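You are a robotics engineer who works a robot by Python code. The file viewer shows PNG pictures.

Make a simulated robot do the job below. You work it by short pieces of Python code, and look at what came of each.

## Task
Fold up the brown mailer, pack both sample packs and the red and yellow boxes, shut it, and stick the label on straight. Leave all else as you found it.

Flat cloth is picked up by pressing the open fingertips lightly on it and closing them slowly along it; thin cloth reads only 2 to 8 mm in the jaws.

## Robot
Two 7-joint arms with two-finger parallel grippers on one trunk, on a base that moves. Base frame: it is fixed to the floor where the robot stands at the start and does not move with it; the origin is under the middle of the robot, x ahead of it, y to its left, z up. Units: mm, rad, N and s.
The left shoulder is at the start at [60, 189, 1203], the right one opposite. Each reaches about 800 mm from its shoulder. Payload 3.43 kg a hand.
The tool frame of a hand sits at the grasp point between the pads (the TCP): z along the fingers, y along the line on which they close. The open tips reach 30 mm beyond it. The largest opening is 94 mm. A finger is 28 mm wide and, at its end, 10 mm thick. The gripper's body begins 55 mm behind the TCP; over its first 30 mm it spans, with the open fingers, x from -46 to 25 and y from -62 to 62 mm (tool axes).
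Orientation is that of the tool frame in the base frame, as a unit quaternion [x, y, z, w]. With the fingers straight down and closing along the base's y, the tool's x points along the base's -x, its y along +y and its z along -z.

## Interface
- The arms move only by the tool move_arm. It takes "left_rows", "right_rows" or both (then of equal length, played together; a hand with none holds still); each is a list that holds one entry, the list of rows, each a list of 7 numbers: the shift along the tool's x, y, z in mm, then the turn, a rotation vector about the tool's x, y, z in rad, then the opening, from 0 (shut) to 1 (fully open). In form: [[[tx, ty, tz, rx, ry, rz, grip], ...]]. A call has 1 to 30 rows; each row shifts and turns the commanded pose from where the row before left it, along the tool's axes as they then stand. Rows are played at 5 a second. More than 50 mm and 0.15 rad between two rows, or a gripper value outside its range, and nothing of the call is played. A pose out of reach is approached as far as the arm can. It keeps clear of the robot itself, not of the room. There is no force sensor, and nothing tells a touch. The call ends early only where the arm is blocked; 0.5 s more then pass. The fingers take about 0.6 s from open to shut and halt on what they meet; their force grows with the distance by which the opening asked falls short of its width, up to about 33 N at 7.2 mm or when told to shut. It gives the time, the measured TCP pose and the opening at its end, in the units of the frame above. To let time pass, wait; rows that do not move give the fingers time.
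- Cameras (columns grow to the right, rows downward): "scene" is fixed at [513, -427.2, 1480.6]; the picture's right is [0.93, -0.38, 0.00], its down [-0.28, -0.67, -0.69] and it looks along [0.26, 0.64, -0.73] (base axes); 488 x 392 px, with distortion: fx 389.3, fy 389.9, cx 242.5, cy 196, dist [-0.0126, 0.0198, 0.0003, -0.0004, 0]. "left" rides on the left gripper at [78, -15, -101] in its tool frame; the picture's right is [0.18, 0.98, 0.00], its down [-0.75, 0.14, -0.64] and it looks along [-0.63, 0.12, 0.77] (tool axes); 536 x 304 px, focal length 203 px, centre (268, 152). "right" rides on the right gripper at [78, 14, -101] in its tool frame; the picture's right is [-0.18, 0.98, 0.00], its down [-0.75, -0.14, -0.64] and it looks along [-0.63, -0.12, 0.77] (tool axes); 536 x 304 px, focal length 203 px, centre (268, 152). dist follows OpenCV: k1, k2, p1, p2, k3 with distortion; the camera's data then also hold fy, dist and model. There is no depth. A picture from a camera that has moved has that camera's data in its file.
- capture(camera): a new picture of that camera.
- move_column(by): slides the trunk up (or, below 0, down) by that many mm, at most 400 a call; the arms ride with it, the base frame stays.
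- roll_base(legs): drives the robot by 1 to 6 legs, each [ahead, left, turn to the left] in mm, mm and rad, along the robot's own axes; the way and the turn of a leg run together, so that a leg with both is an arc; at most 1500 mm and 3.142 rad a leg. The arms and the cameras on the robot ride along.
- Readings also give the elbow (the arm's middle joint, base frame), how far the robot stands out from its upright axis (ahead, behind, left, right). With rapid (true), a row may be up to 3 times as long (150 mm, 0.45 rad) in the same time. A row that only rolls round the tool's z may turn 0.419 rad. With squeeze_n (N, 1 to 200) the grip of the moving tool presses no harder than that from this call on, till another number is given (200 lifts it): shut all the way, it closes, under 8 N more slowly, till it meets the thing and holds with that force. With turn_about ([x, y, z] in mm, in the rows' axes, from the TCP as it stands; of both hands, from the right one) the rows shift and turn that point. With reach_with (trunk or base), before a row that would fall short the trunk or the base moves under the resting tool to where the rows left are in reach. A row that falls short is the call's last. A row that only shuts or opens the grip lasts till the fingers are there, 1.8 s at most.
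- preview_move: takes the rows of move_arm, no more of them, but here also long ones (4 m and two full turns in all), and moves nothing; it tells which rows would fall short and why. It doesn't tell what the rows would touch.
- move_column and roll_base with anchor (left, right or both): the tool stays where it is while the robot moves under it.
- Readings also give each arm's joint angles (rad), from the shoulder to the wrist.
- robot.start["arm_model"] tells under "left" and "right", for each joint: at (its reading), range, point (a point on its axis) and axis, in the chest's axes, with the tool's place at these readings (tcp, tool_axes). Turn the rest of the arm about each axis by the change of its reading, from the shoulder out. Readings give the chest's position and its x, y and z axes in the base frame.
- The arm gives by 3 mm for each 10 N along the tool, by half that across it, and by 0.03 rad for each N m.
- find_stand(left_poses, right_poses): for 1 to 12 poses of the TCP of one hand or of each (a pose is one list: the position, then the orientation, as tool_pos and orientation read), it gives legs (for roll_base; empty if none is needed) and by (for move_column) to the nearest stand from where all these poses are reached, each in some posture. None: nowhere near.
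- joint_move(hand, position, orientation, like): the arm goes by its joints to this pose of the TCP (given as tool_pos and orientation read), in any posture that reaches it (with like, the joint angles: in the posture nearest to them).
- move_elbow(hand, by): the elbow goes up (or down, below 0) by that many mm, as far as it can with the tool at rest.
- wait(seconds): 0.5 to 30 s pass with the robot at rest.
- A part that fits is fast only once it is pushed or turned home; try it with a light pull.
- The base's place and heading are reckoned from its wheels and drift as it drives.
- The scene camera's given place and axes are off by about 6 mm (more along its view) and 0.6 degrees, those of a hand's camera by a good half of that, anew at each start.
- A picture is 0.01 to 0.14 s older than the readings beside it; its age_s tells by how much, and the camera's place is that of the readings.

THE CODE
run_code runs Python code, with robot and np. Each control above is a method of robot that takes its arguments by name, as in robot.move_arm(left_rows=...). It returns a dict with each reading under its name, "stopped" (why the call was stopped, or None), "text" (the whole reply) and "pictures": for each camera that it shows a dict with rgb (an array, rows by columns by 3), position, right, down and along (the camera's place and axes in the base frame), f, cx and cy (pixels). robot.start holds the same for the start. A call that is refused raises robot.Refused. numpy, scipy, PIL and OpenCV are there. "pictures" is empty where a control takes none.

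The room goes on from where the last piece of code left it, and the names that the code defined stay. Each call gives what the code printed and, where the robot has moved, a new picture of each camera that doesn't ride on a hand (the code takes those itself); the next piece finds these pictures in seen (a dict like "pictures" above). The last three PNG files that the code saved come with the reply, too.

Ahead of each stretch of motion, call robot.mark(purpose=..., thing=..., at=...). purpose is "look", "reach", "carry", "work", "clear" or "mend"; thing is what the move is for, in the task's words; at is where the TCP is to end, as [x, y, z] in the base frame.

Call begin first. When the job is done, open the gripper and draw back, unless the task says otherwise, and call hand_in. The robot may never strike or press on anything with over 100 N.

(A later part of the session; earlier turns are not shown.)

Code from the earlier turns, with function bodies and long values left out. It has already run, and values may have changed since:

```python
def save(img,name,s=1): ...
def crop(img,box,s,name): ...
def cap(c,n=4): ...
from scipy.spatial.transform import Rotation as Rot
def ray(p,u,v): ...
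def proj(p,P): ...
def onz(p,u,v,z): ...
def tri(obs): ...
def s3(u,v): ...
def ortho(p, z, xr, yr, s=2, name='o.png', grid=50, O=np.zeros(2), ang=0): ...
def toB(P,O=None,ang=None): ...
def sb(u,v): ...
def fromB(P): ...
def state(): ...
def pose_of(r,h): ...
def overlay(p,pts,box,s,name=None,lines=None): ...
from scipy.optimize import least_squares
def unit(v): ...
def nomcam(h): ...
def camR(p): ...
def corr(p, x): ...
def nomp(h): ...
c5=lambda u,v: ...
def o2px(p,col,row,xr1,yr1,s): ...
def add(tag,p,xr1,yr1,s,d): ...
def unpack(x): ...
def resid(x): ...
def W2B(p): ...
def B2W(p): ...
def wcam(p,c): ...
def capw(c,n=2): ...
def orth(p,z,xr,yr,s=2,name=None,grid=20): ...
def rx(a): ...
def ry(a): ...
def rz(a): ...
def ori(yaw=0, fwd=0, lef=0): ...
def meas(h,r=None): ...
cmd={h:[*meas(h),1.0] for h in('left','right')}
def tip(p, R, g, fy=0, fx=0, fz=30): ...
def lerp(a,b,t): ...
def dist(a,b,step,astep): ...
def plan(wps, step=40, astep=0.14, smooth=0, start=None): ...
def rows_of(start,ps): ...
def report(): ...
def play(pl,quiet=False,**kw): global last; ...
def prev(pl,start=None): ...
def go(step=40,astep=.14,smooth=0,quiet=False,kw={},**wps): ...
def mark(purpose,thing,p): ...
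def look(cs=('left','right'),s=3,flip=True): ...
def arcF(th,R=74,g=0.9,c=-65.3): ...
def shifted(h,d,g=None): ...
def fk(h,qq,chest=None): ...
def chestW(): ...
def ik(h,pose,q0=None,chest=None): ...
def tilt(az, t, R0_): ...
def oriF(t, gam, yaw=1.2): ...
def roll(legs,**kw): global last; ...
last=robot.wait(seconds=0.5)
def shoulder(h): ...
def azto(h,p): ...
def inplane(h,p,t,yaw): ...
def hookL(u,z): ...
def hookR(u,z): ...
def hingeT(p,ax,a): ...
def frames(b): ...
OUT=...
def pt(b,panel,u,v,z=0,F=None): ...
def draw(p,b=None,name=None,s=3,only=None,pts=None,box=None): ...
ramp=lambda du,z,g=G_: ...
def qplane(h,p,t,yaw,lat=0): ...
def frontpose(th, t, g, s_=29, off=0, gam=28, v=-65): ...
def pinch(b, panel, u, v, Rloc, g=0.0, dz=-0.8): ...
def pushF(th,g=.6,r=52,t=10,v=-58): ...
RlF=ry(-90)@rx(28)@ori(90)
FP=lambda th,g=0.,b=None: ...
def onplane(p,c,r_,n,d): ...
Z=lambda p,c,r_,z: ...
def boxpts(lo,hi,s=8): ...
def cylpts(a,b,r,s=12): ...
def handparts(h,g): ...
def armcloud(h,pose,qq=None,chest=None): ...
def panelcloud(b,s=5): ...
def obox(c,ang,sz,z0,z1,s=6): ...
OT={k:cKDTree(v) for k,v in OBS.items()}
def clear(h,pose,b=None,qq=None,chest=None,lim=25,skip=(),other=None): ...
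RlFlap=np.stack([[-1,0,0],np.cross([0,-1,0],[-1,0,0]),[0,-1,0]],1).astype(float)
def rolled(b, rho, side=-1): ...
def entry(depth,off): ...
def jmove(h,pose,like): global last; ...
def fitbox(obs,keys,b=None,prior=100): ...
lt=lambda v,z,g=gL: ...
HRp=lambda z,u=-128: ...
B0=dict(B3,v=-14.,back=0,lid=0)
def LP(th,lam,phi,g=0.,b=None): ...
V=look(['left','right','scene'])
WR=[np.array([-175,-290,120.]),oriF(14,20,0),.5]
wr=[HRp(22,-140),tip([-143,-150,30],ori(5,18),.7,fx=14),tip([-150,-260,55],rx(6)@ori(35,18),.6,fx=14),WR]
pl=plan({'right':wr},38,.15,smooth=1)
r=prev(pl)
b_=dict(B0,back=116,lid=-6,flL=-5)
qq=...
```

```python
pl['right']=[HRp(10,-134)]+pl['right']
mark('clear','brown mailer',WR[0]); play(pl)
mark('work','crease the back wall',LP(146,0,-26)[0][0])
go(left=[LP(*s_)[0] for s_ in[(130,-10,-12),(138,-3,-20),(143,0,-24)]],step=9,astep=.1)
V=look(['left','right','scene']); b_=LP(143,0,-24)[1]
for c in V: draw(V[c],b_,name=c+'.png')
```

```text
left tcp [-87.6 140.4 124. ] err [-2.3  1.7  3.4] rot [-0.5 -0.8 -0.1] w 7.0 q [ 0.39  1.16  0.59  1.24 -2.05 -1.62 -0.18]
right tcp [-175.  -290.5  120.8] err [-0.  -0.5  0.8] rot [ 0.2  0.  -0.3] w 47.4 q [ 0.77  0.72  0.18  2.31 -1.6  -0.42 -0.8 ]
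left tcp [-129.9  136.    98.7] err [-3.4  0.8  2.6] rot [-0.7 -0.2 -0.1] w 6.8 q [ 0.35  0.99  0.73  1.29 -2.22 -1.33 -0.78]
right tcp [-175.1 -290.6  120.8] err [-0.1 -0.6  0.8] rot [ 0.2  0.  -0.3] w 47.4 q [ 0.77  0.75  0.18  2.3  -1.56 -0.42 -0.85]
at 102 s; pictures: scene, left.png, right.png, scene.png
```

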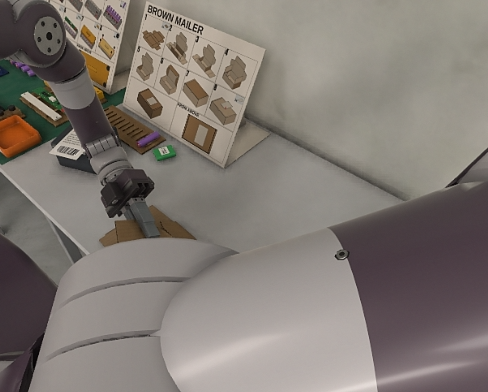

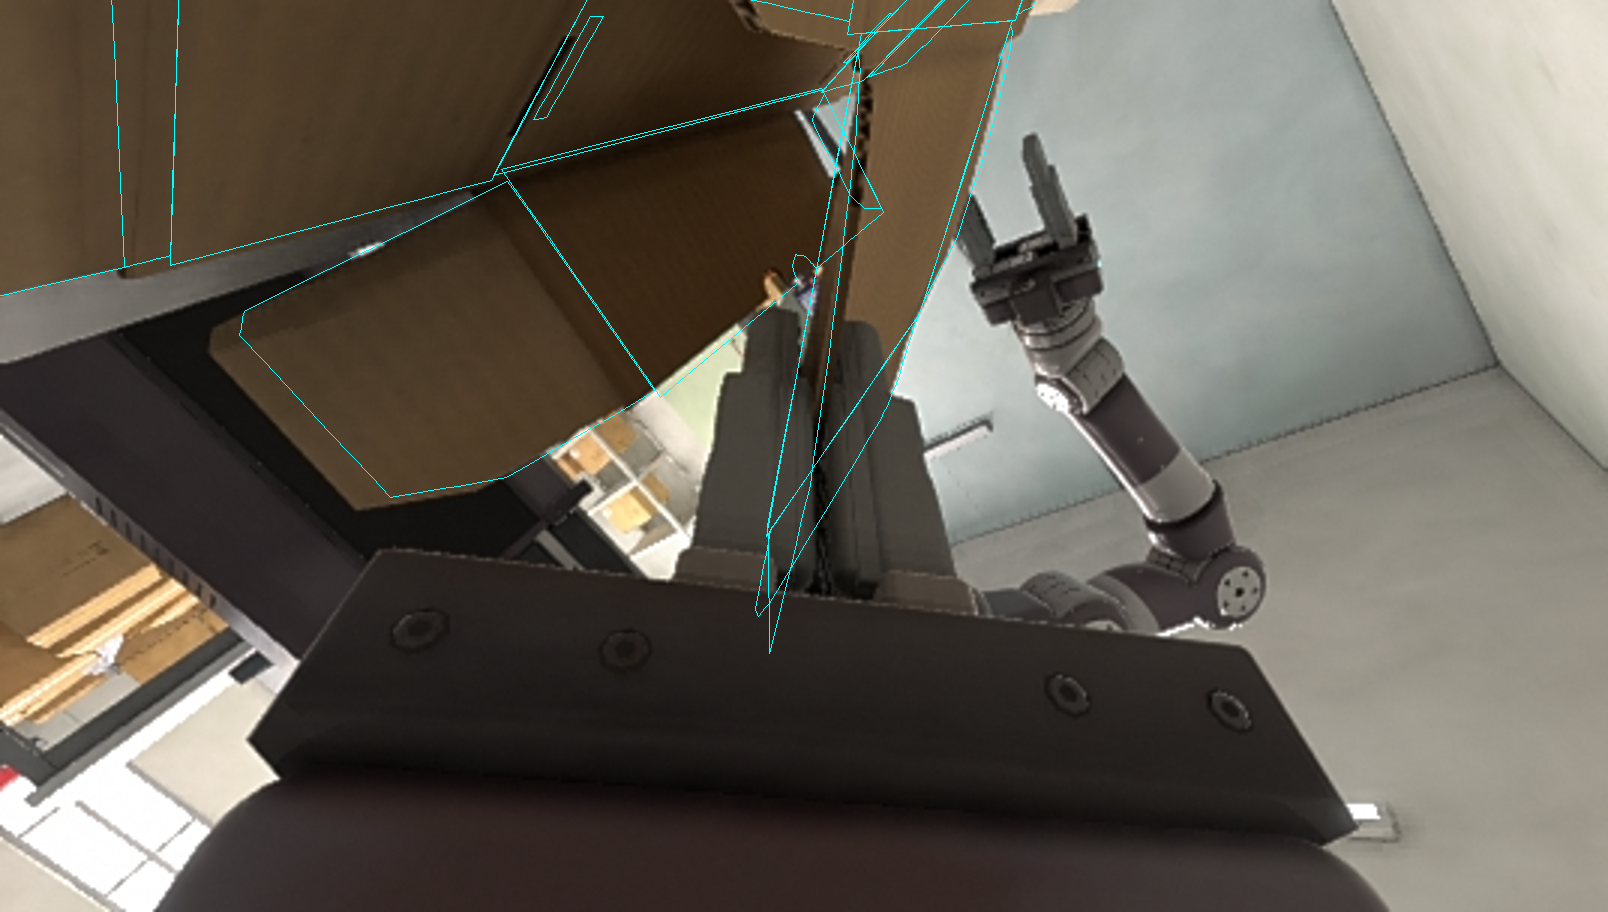

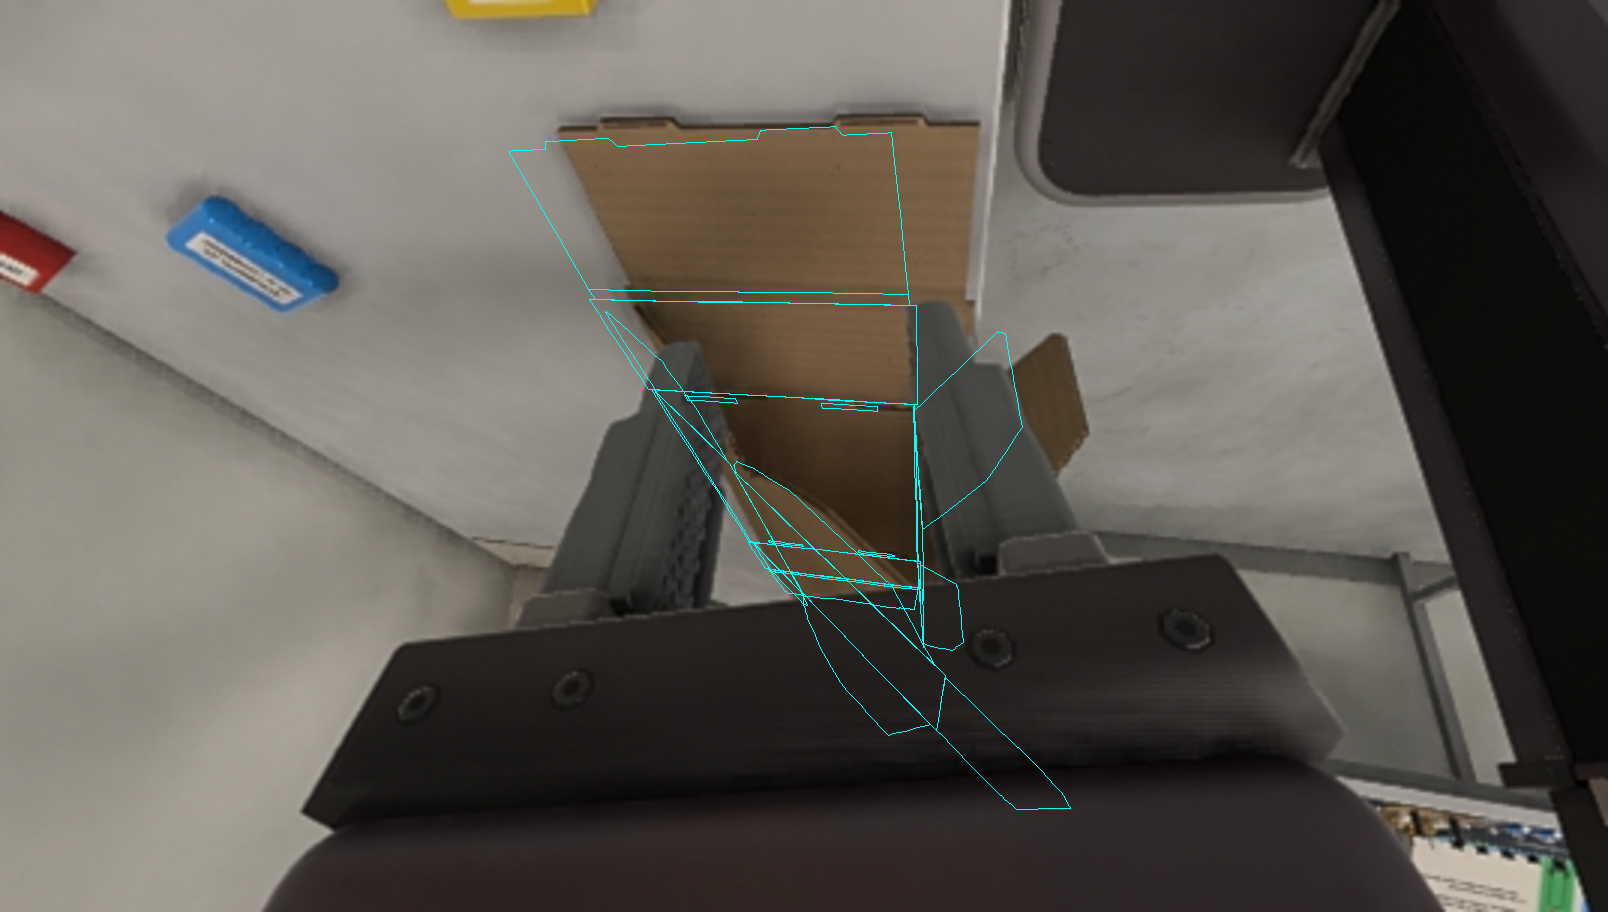

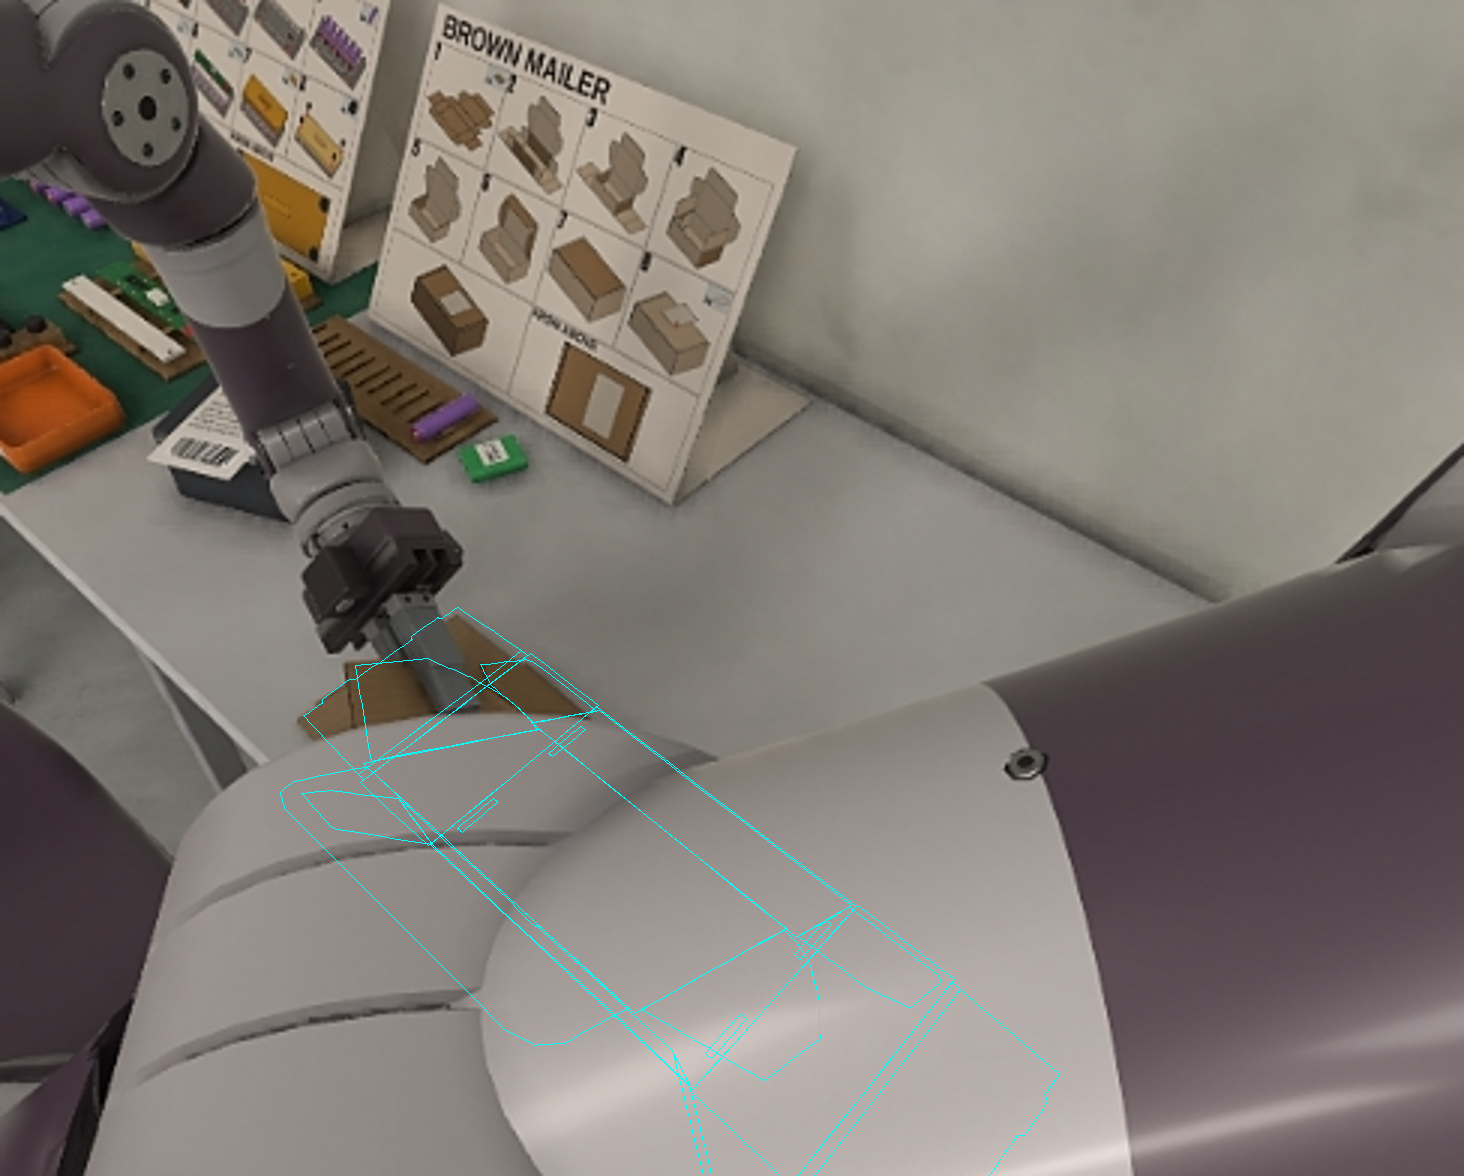

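```python
V=look(['left','right','scene'])
```

```text
at 102 s; pictures: left.png, right.png, scene.png
```

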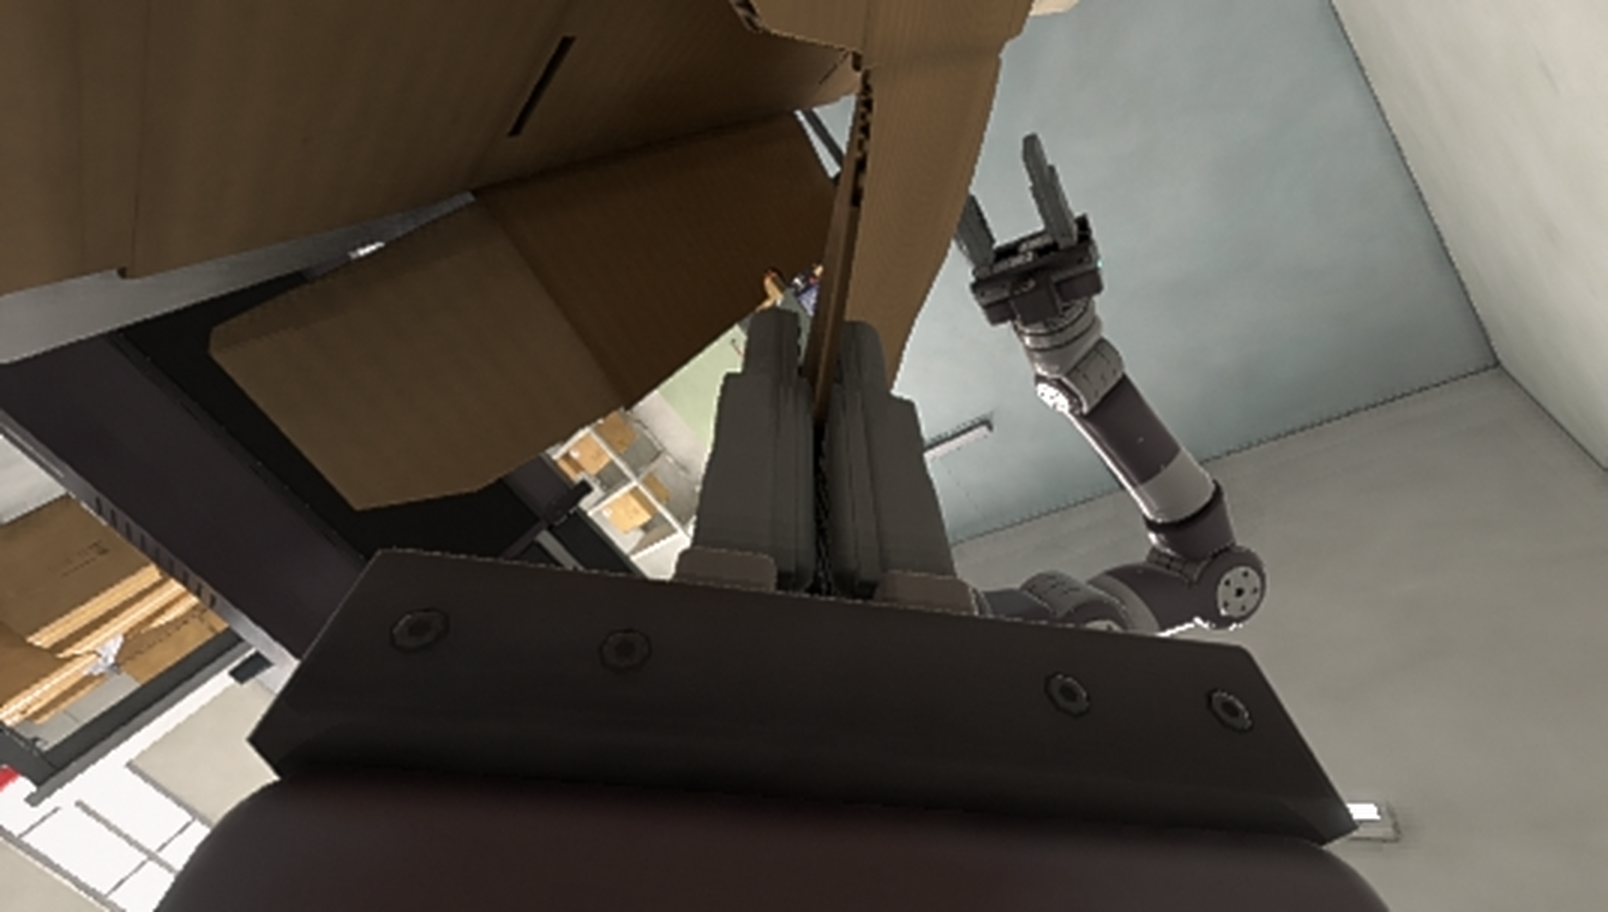

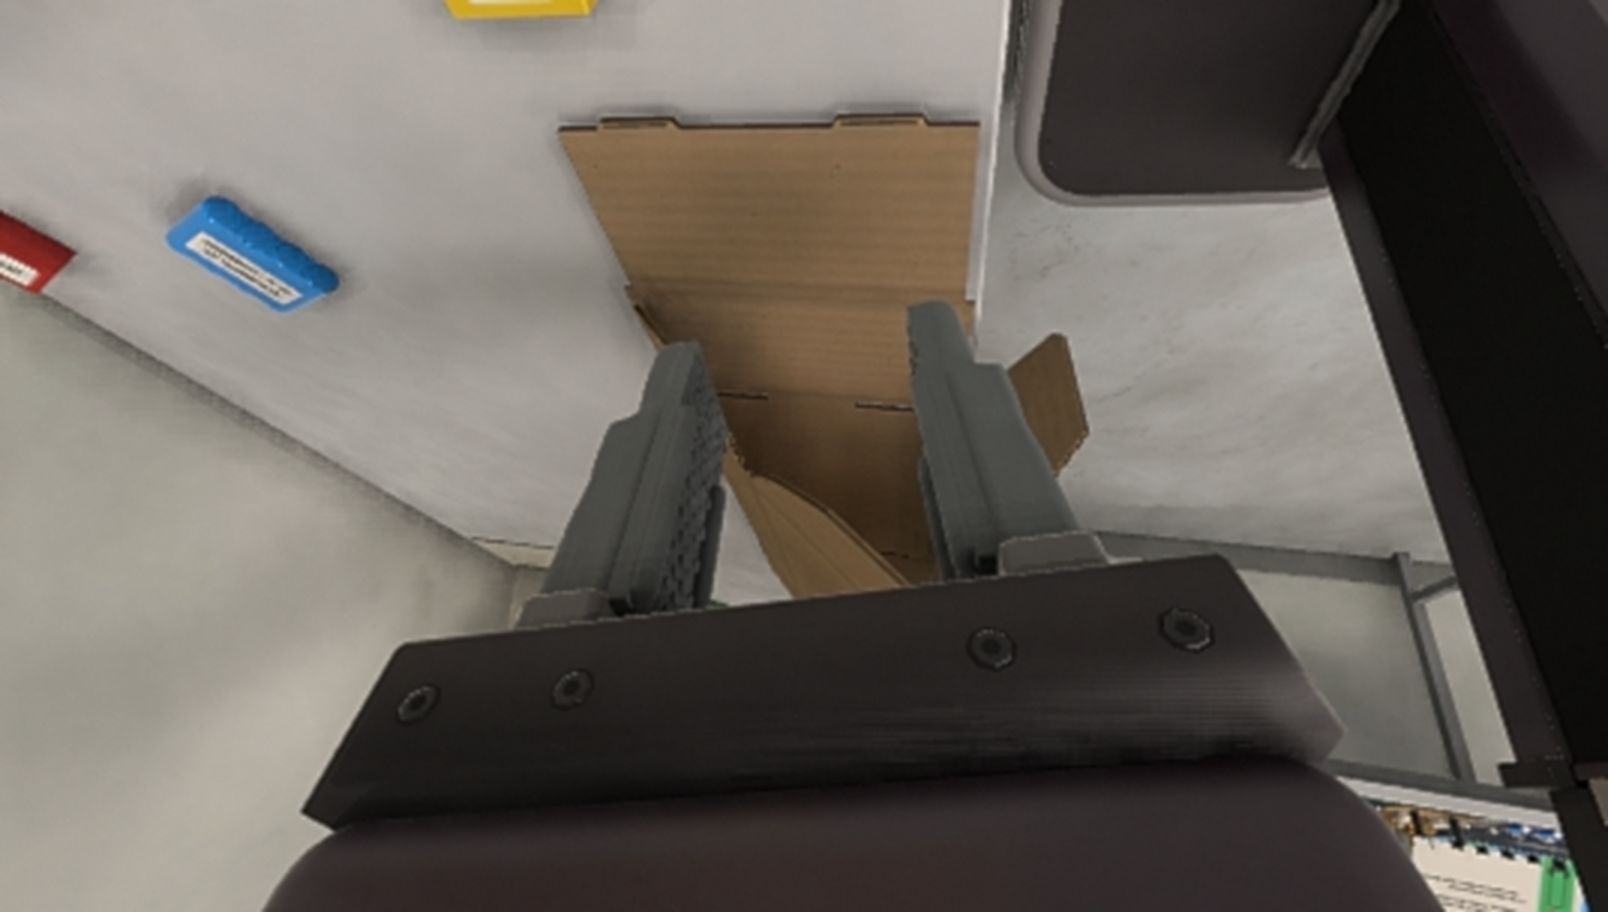

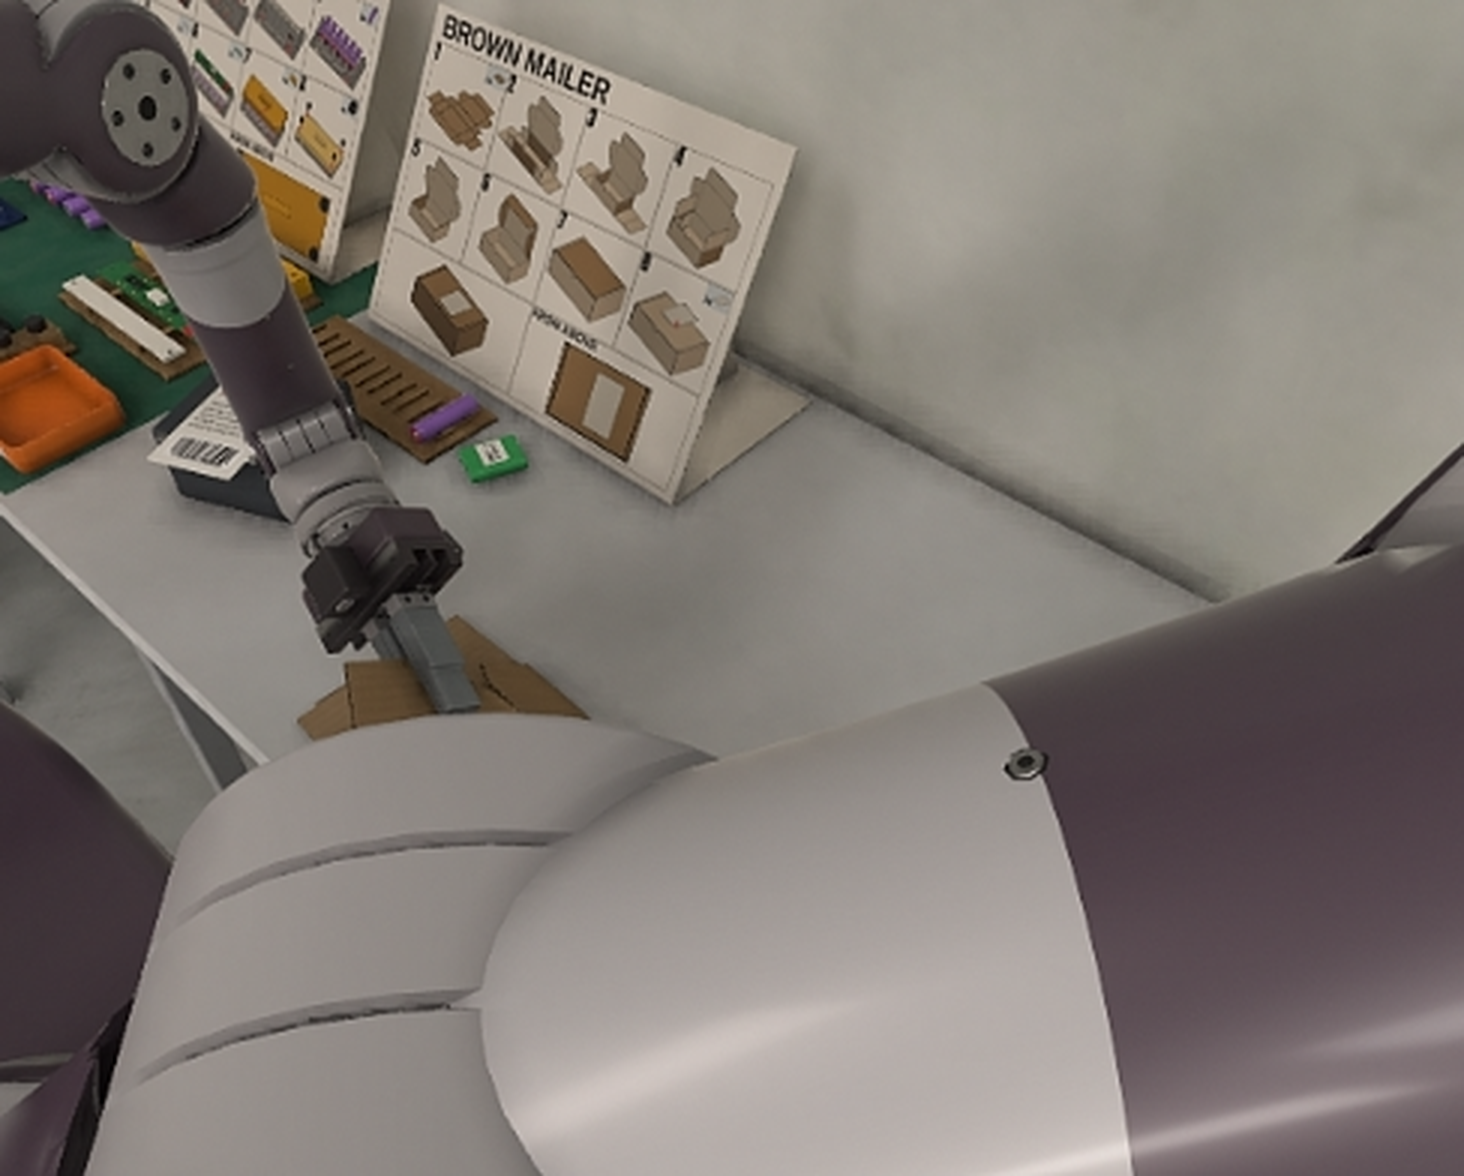

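```python
print(B0); print(RlF.round(2)); print(RlFlap.round(2)); print(OUT)
b=dict(B0,back=140,lid=0,flL=-24)
obs=[(V['right'],'inR',70.6,-268.5,558,128),(V['right'],'inR',-70.6,-268.5,979,122),(V['scene'],'inL',70.6,268.5,458,616),(V['scene'],'inL',-70.6,268.5,297,719),
(V['right'],'outR',75.8,-191.5,625,287),(V['right'],'outR',-75.8,-191.5,975,302),(V['right'],'bot',25,-112,768,398),(V['right'],'bot',-25,-112,856,405)]
b1=fitbox(obs,['u','v','yaw'],b)
draw(V['right'],b1,'a.png'); draw(V['left'],b1,'b.png')
```

```text
{'u': -106.00412506835916, 'v': -14.0, 'z': 0, 'yaw': -0.4835122950182826, 'roll': 0, 'pitch': 0, 'front': 81, 'back': 0, 'lid': 0, 'tuck': 0, 'feL': -30, 'feR': -33, 'beL': 0, 'beR': 0, 'flL': 36, 'flR': 0, 'outL': 0, 'outR': 0, 'spL': 0, 'spR': 0, 'inL': 0, 'inR': 0}
[[ 0.47 -0.    0.88]
 [-0.88  0.    0.47]
 [-0.   -1.   -0.  ]]
[[-1.  0.  0.]
 [ 0.  0. -1.]
 [ 0. -1.  0.]]
{'bot': [[(-75.8, -118), (75.8, -118), (75.8, 118), (-75.8, 118)], [(25, 109.5), (56, 109.5), (56, 114), (25, 114)], [(25, -109.5), (56, -109.5), (56, -114), (25, -114)], [(-25, 109.5), (-56, 109.5), (-56, 114), (-25, 114)], [(-25, -109.5), (-56, -109.5), (-56, -114), (-25, -114)]], 'front': [[(-75.8, -115), (-149, -115), (-149, -10.5), (-142, -7.5), (-138.8, 0), (-142, 7.5), (-149, 10.5), (-149, 115), (-75.8, 115)]], 'back': [[(75.8, -115), (148.5, -115), (148.5, 115), (75.8, 115)]], 'lid': [[(148.5, -107), (297, -107), (297, 107), (148.5, 107)]], 'tuck': [[(297, -103), (345, -103), (358, -97), (364, -84), (364, 84), (358, 97), (345, 103), (297, 103)]], 'feL': [[(-79, 115), (-79, 183), (-83, 187), (-131, 187), (-143, 163), (-146.5, 115)]], 'beL': [[(79, 115), (79, 183), (83, 187), (131, 187), (143, 163), (146.5, 115)]], 'flL': [[(151, 107), (153, 118), (162, 133), (183, 152), (212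, 170), (269, 170), (291, 107)]], 'outL': [[(-77.5, 118), (-77.5, 191.5), (77.5, 191.5), (77.5, 118)]], 'spL': [[(-74.5, 191.5), (-74.5, 198), (74.5, 198), (74.5, 191.5)]], 'inL': [[(-74.5, 198), (-70.6, 268.5), (-55, 268.5), (-53, 271.5), (-28, 271.5), (-26, 268.5), (26, 268.5), (28, 271.5), (53, 271.5), (55, 268.5), (70.6, 268.5), (74.5, 198)]], 'feR': [[(-79, -115), (-79, -183), (-83, -187), (-131, -187), (-143, -163), (-146.5, -115)]], 'beR': [[(79, -115), (79, -183), (83, -187), (131, -187), (143, -163), (146.5, -115)]], 'flR': [[(151, -107), (153, -118), (162, -133), (183, -152), (212, -170), (269, -170), (291, -107)]], 'outR': [[(-77.5, -118), (-77.5, -191.5), (77.5, -191.5), (77.5, -118)]], 'spR': [[(-74.5, -191.5), (-74.5, -198), (74.5, -198), (74.5, -191.5)]], 'inR': [[(-74.5, -198), (-70.6, -268.5), (-55, -268.5), (-53, -271.5), (-28, -271.5), (-26, -268.5), (26, -268.5), (28, -271.5), (53, -271.5), (55, -268.5), (70.6, -268.5), (74.5, -198)]]}
{'u': -122.0, 'v': -19.1, 'yaw': -2.7} res px [ 0.8 -0.1 -0.3 -0.1  0.4  0.1  0.9  1.2  1.6  0.4 -1.8  0.2 -0.1 -0.6  0.4 -0.6]
at 102 s; pictures: a.png, b.png
```

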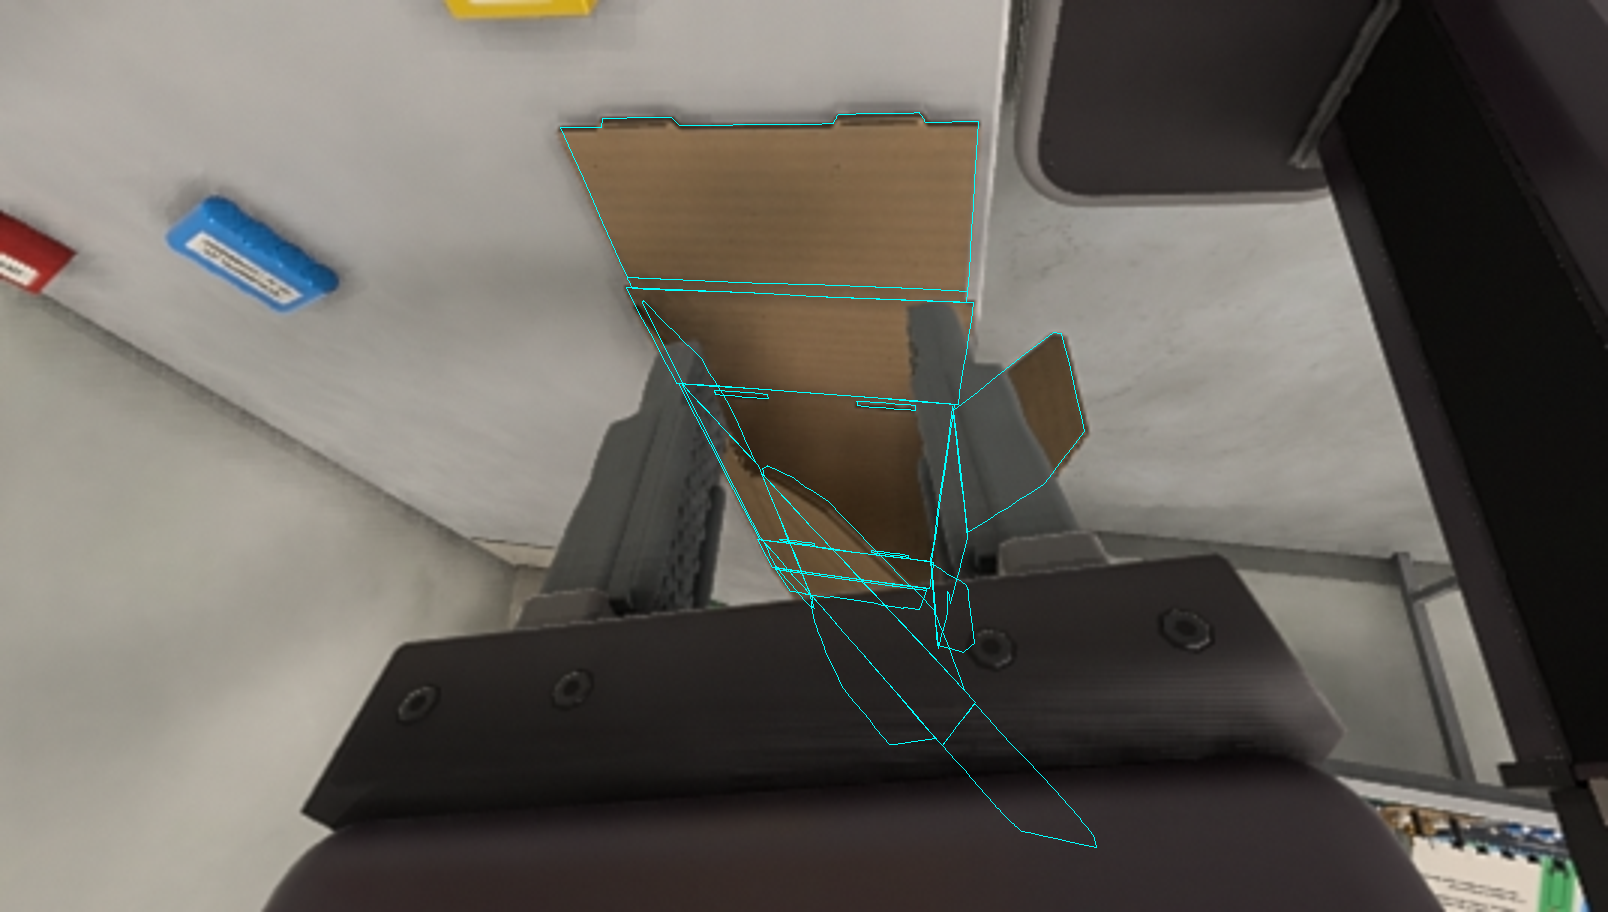

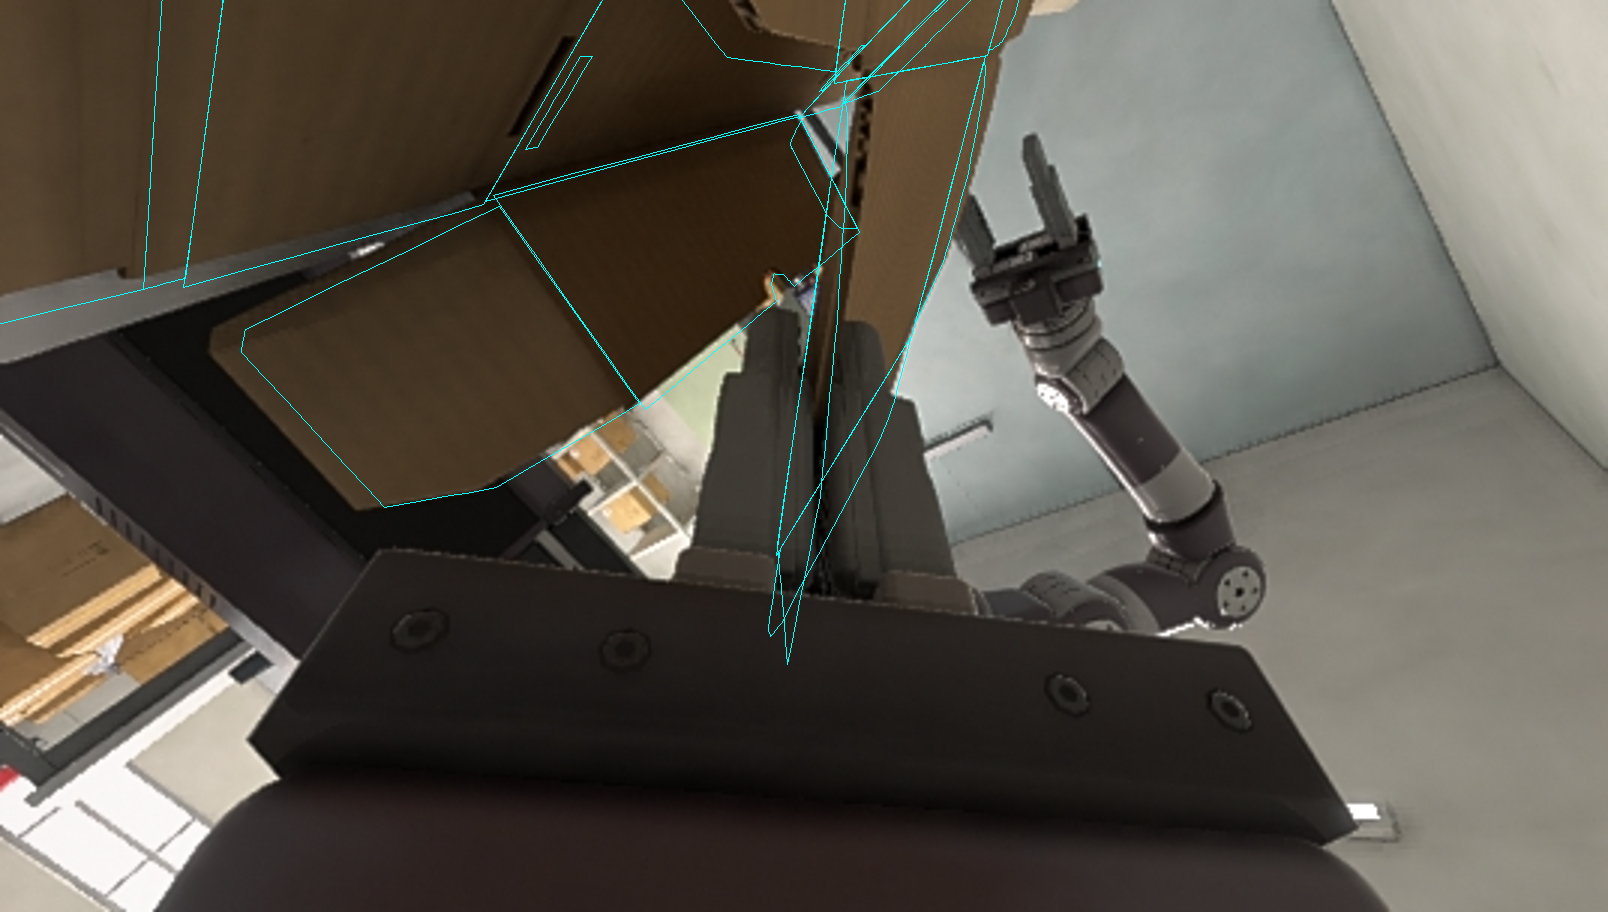

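```python
obs2=obs+[(V['left'],'bot',-75.8,118,472,192),(V['left'],'outL',-77.5,191.5,122,277),(V['left'],'bot',-56,112,516,134),(V['left'],'bot',-25,112,568,38),(V['left'],'feL',-131,187,358,509),(V['left'],'feL',-81,185,211,340),(V['left'],'front',-149,115,625,405),(V['left'],'beL',146.5,115,860,50),(V['left'],'beL',143,163,757,32),(V['right'],'beR',81,-185,638,300),(V['right'],'flR',151,-107,752,473)]
b1=fitbox(obs2,['u','v','yaw','front','feL','back','beL'],b1)
draw(V['left'],b1,'b.png')
P,Rm=meas('left'); print(P+Rm@[0,0,30], Rm.round(2))
def fitpinch(b,h='left',panel='flL',uv=(212,123),Rloc=RlFlap,keys=('lid','flL')):
    P,Rm=meas(h); b=dict(b)
    def f(x):
        b.update(zip(keys,x)); p=pinch(b,panel,*uv,Rloc); return np.r_[p[0]-P,100*Rot.from_matrix(p[1]@Rm.T).as_rotvec()]
    s=least_squares(f,[b[k] for k in keys]); print(s.x.round(1),s.fun.round(1)); return b
fitpinch(b1); fitpinch(b1,keys=('back','lid','flL'))
```

```text
{'u': -118.3, 'v': -13.5, 'yaw': -3.4, 'front': 77.8, 'feL': -33.9, 'back': 137.8, 'beL': -0.8} res px [ 3.   4.2 -1.1  6.7  1.5 -2.5  2.  -2.4  2.3  2.8 -3.2  4.  -0.6  1.2 -0.6  1.4  0.4  0.7  6.9  1.1  1.6  1.5  3.6  0.7 -0.2  0.4  0.6 -1.6  2.6
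  4.  -0.5  1.8  0.2 -1.2  2.   3.   2.   3.6]
[-137.478  108.557   89.274] [[ 0.8   0.54 -0.25]
 [-0.02 -0.4  -0.91]
 [-0.6   0.74 -0.31]]
[  6.  -21.6] [ 1.4  1.1  0.6 -2.2 -0.8 -2.4]
[139.4   3.9 -21.9] [ 0.6  1.1 -0.5 -1.7  0.  -2.7]
at 102 s; pictures: b.png
```

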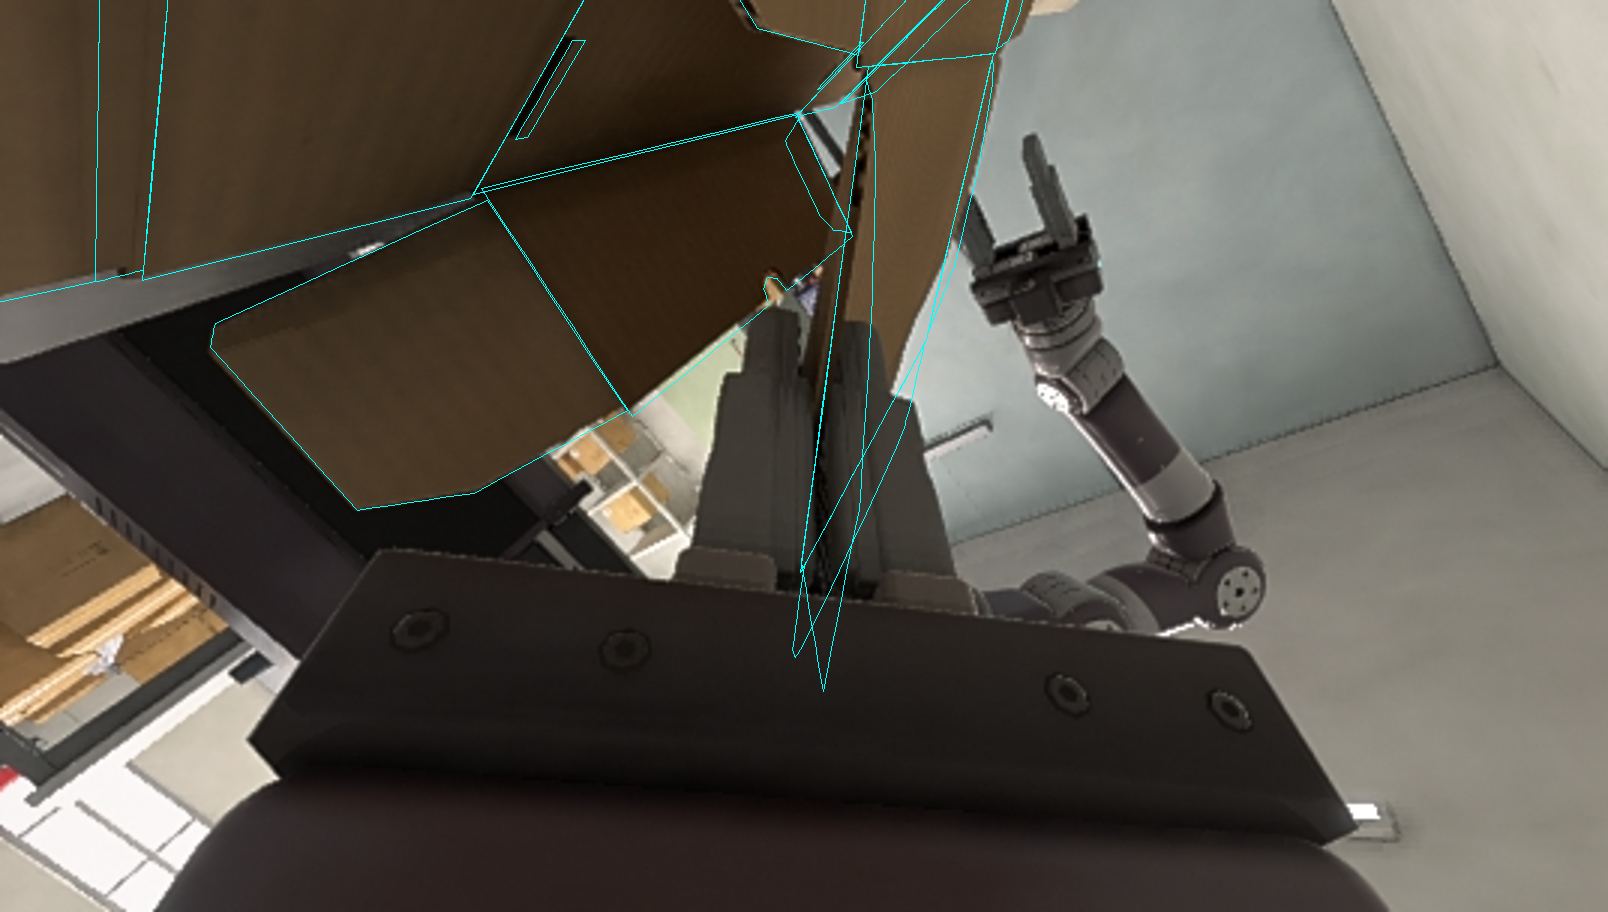

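```python
print(list(OT))
B1=dict(B0,u=-117,v=-15,yaw=-3.0,front=80,flL=0)
def FPv(th,g,b,v=-30,r=42,R=None): return pinch(dict(b,front=th),'front',-75.8-r,v,RlF if R is None else R,g)
def back_off(p,d,g=None): return [p[0]-p[1][:,2]*d,p[1],p[2] if g is None else g]
Ls=[]
for k,(th,phi) in enumerate([(133,-22),(120,-17),(105,-11),(90,-5),(73,0)]):
    w=min(1,(k+1)/3); bb={kk:B0[kk]*(1-w)+B1[kk]*w for kk in B0}
    Ls.append(LP(th,0,phi,0,bb)[0])
Rh=back_off(FPv(80,.5,B1),75)
Rs=[cmd['right'],cmd['right'],lerp(cmd['right'],Rh,.3),lerp(cmd['right'],Rh,.65),Rh]
Rs[2][0]=Rs[2][0]+[0,0,12]; Rs[3][0]=Rs[3][0]+[0,0,14]
pl=plan({'left':Ls,'right':Rs},step=35,astep=.13)
r=prev(pl); print(Rh[0])
for a,(th,phi) in zip(Rs,[(133,-22),(120,-17),(105,-11),(90,-5),(73,0)]): print(a[0].round(),clear('right',a,dict(B1,back=th,flL=phi)))
print(ik('right',FPv(80,0,B1),last['right_joint angles']))
```

```text
['card', 'stand', 'label', 'cup', 'yellow', 'blue', 'green', 'red', 'wall']
10 rows: every row is in reach
[-220.206  -88.995  131.863]
[-175. -290.  120.] 
[-175. -290.  120.] 
[-189. -230.  136.] 
[-204. -159.  142.] 
[-220.  -89.  132.] 
(array([-0.152,  0.871,  0.524,  2.292, -0.578, -0.905, -0.969]), np.float64(0.00476197674363544))
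at 102 s; pictures: scene
```

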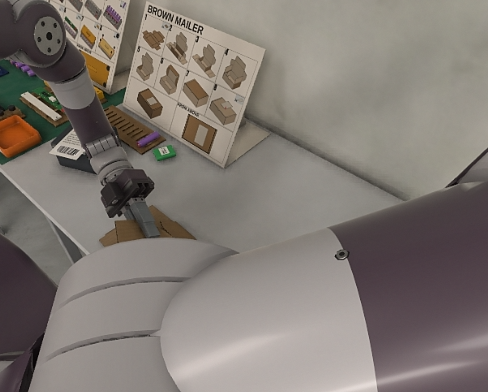

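```python
mark('work','back wall of the mailer',Ls[-1][0])
play(pl)
V=look(['left','right','scene'])
bb=dict(B1,back=73)
draw(V['left'],bb,'left.png'); draw(V['right'],bb,'right.png')
```

```text
left tcp [  4.  131.9 130.4] err [-2.5  0.2  1. ] rot [ 0.2  0.1 -0.2] w 6.5 q [ 0.31  1.4   0.33  1.01 -1.9  -1.71  0.68]
right tcp [-221.   -89.7  132.5] err [-0.8 -0.8  0.6] rot [-0.1  0.3  0. ] w 47.4 q [ 0.05  0.53  0.6   2.45 -0.75 -0.76 -0.98]
at 105 s; pictures: scene, scene.png, left.png, right.png
```

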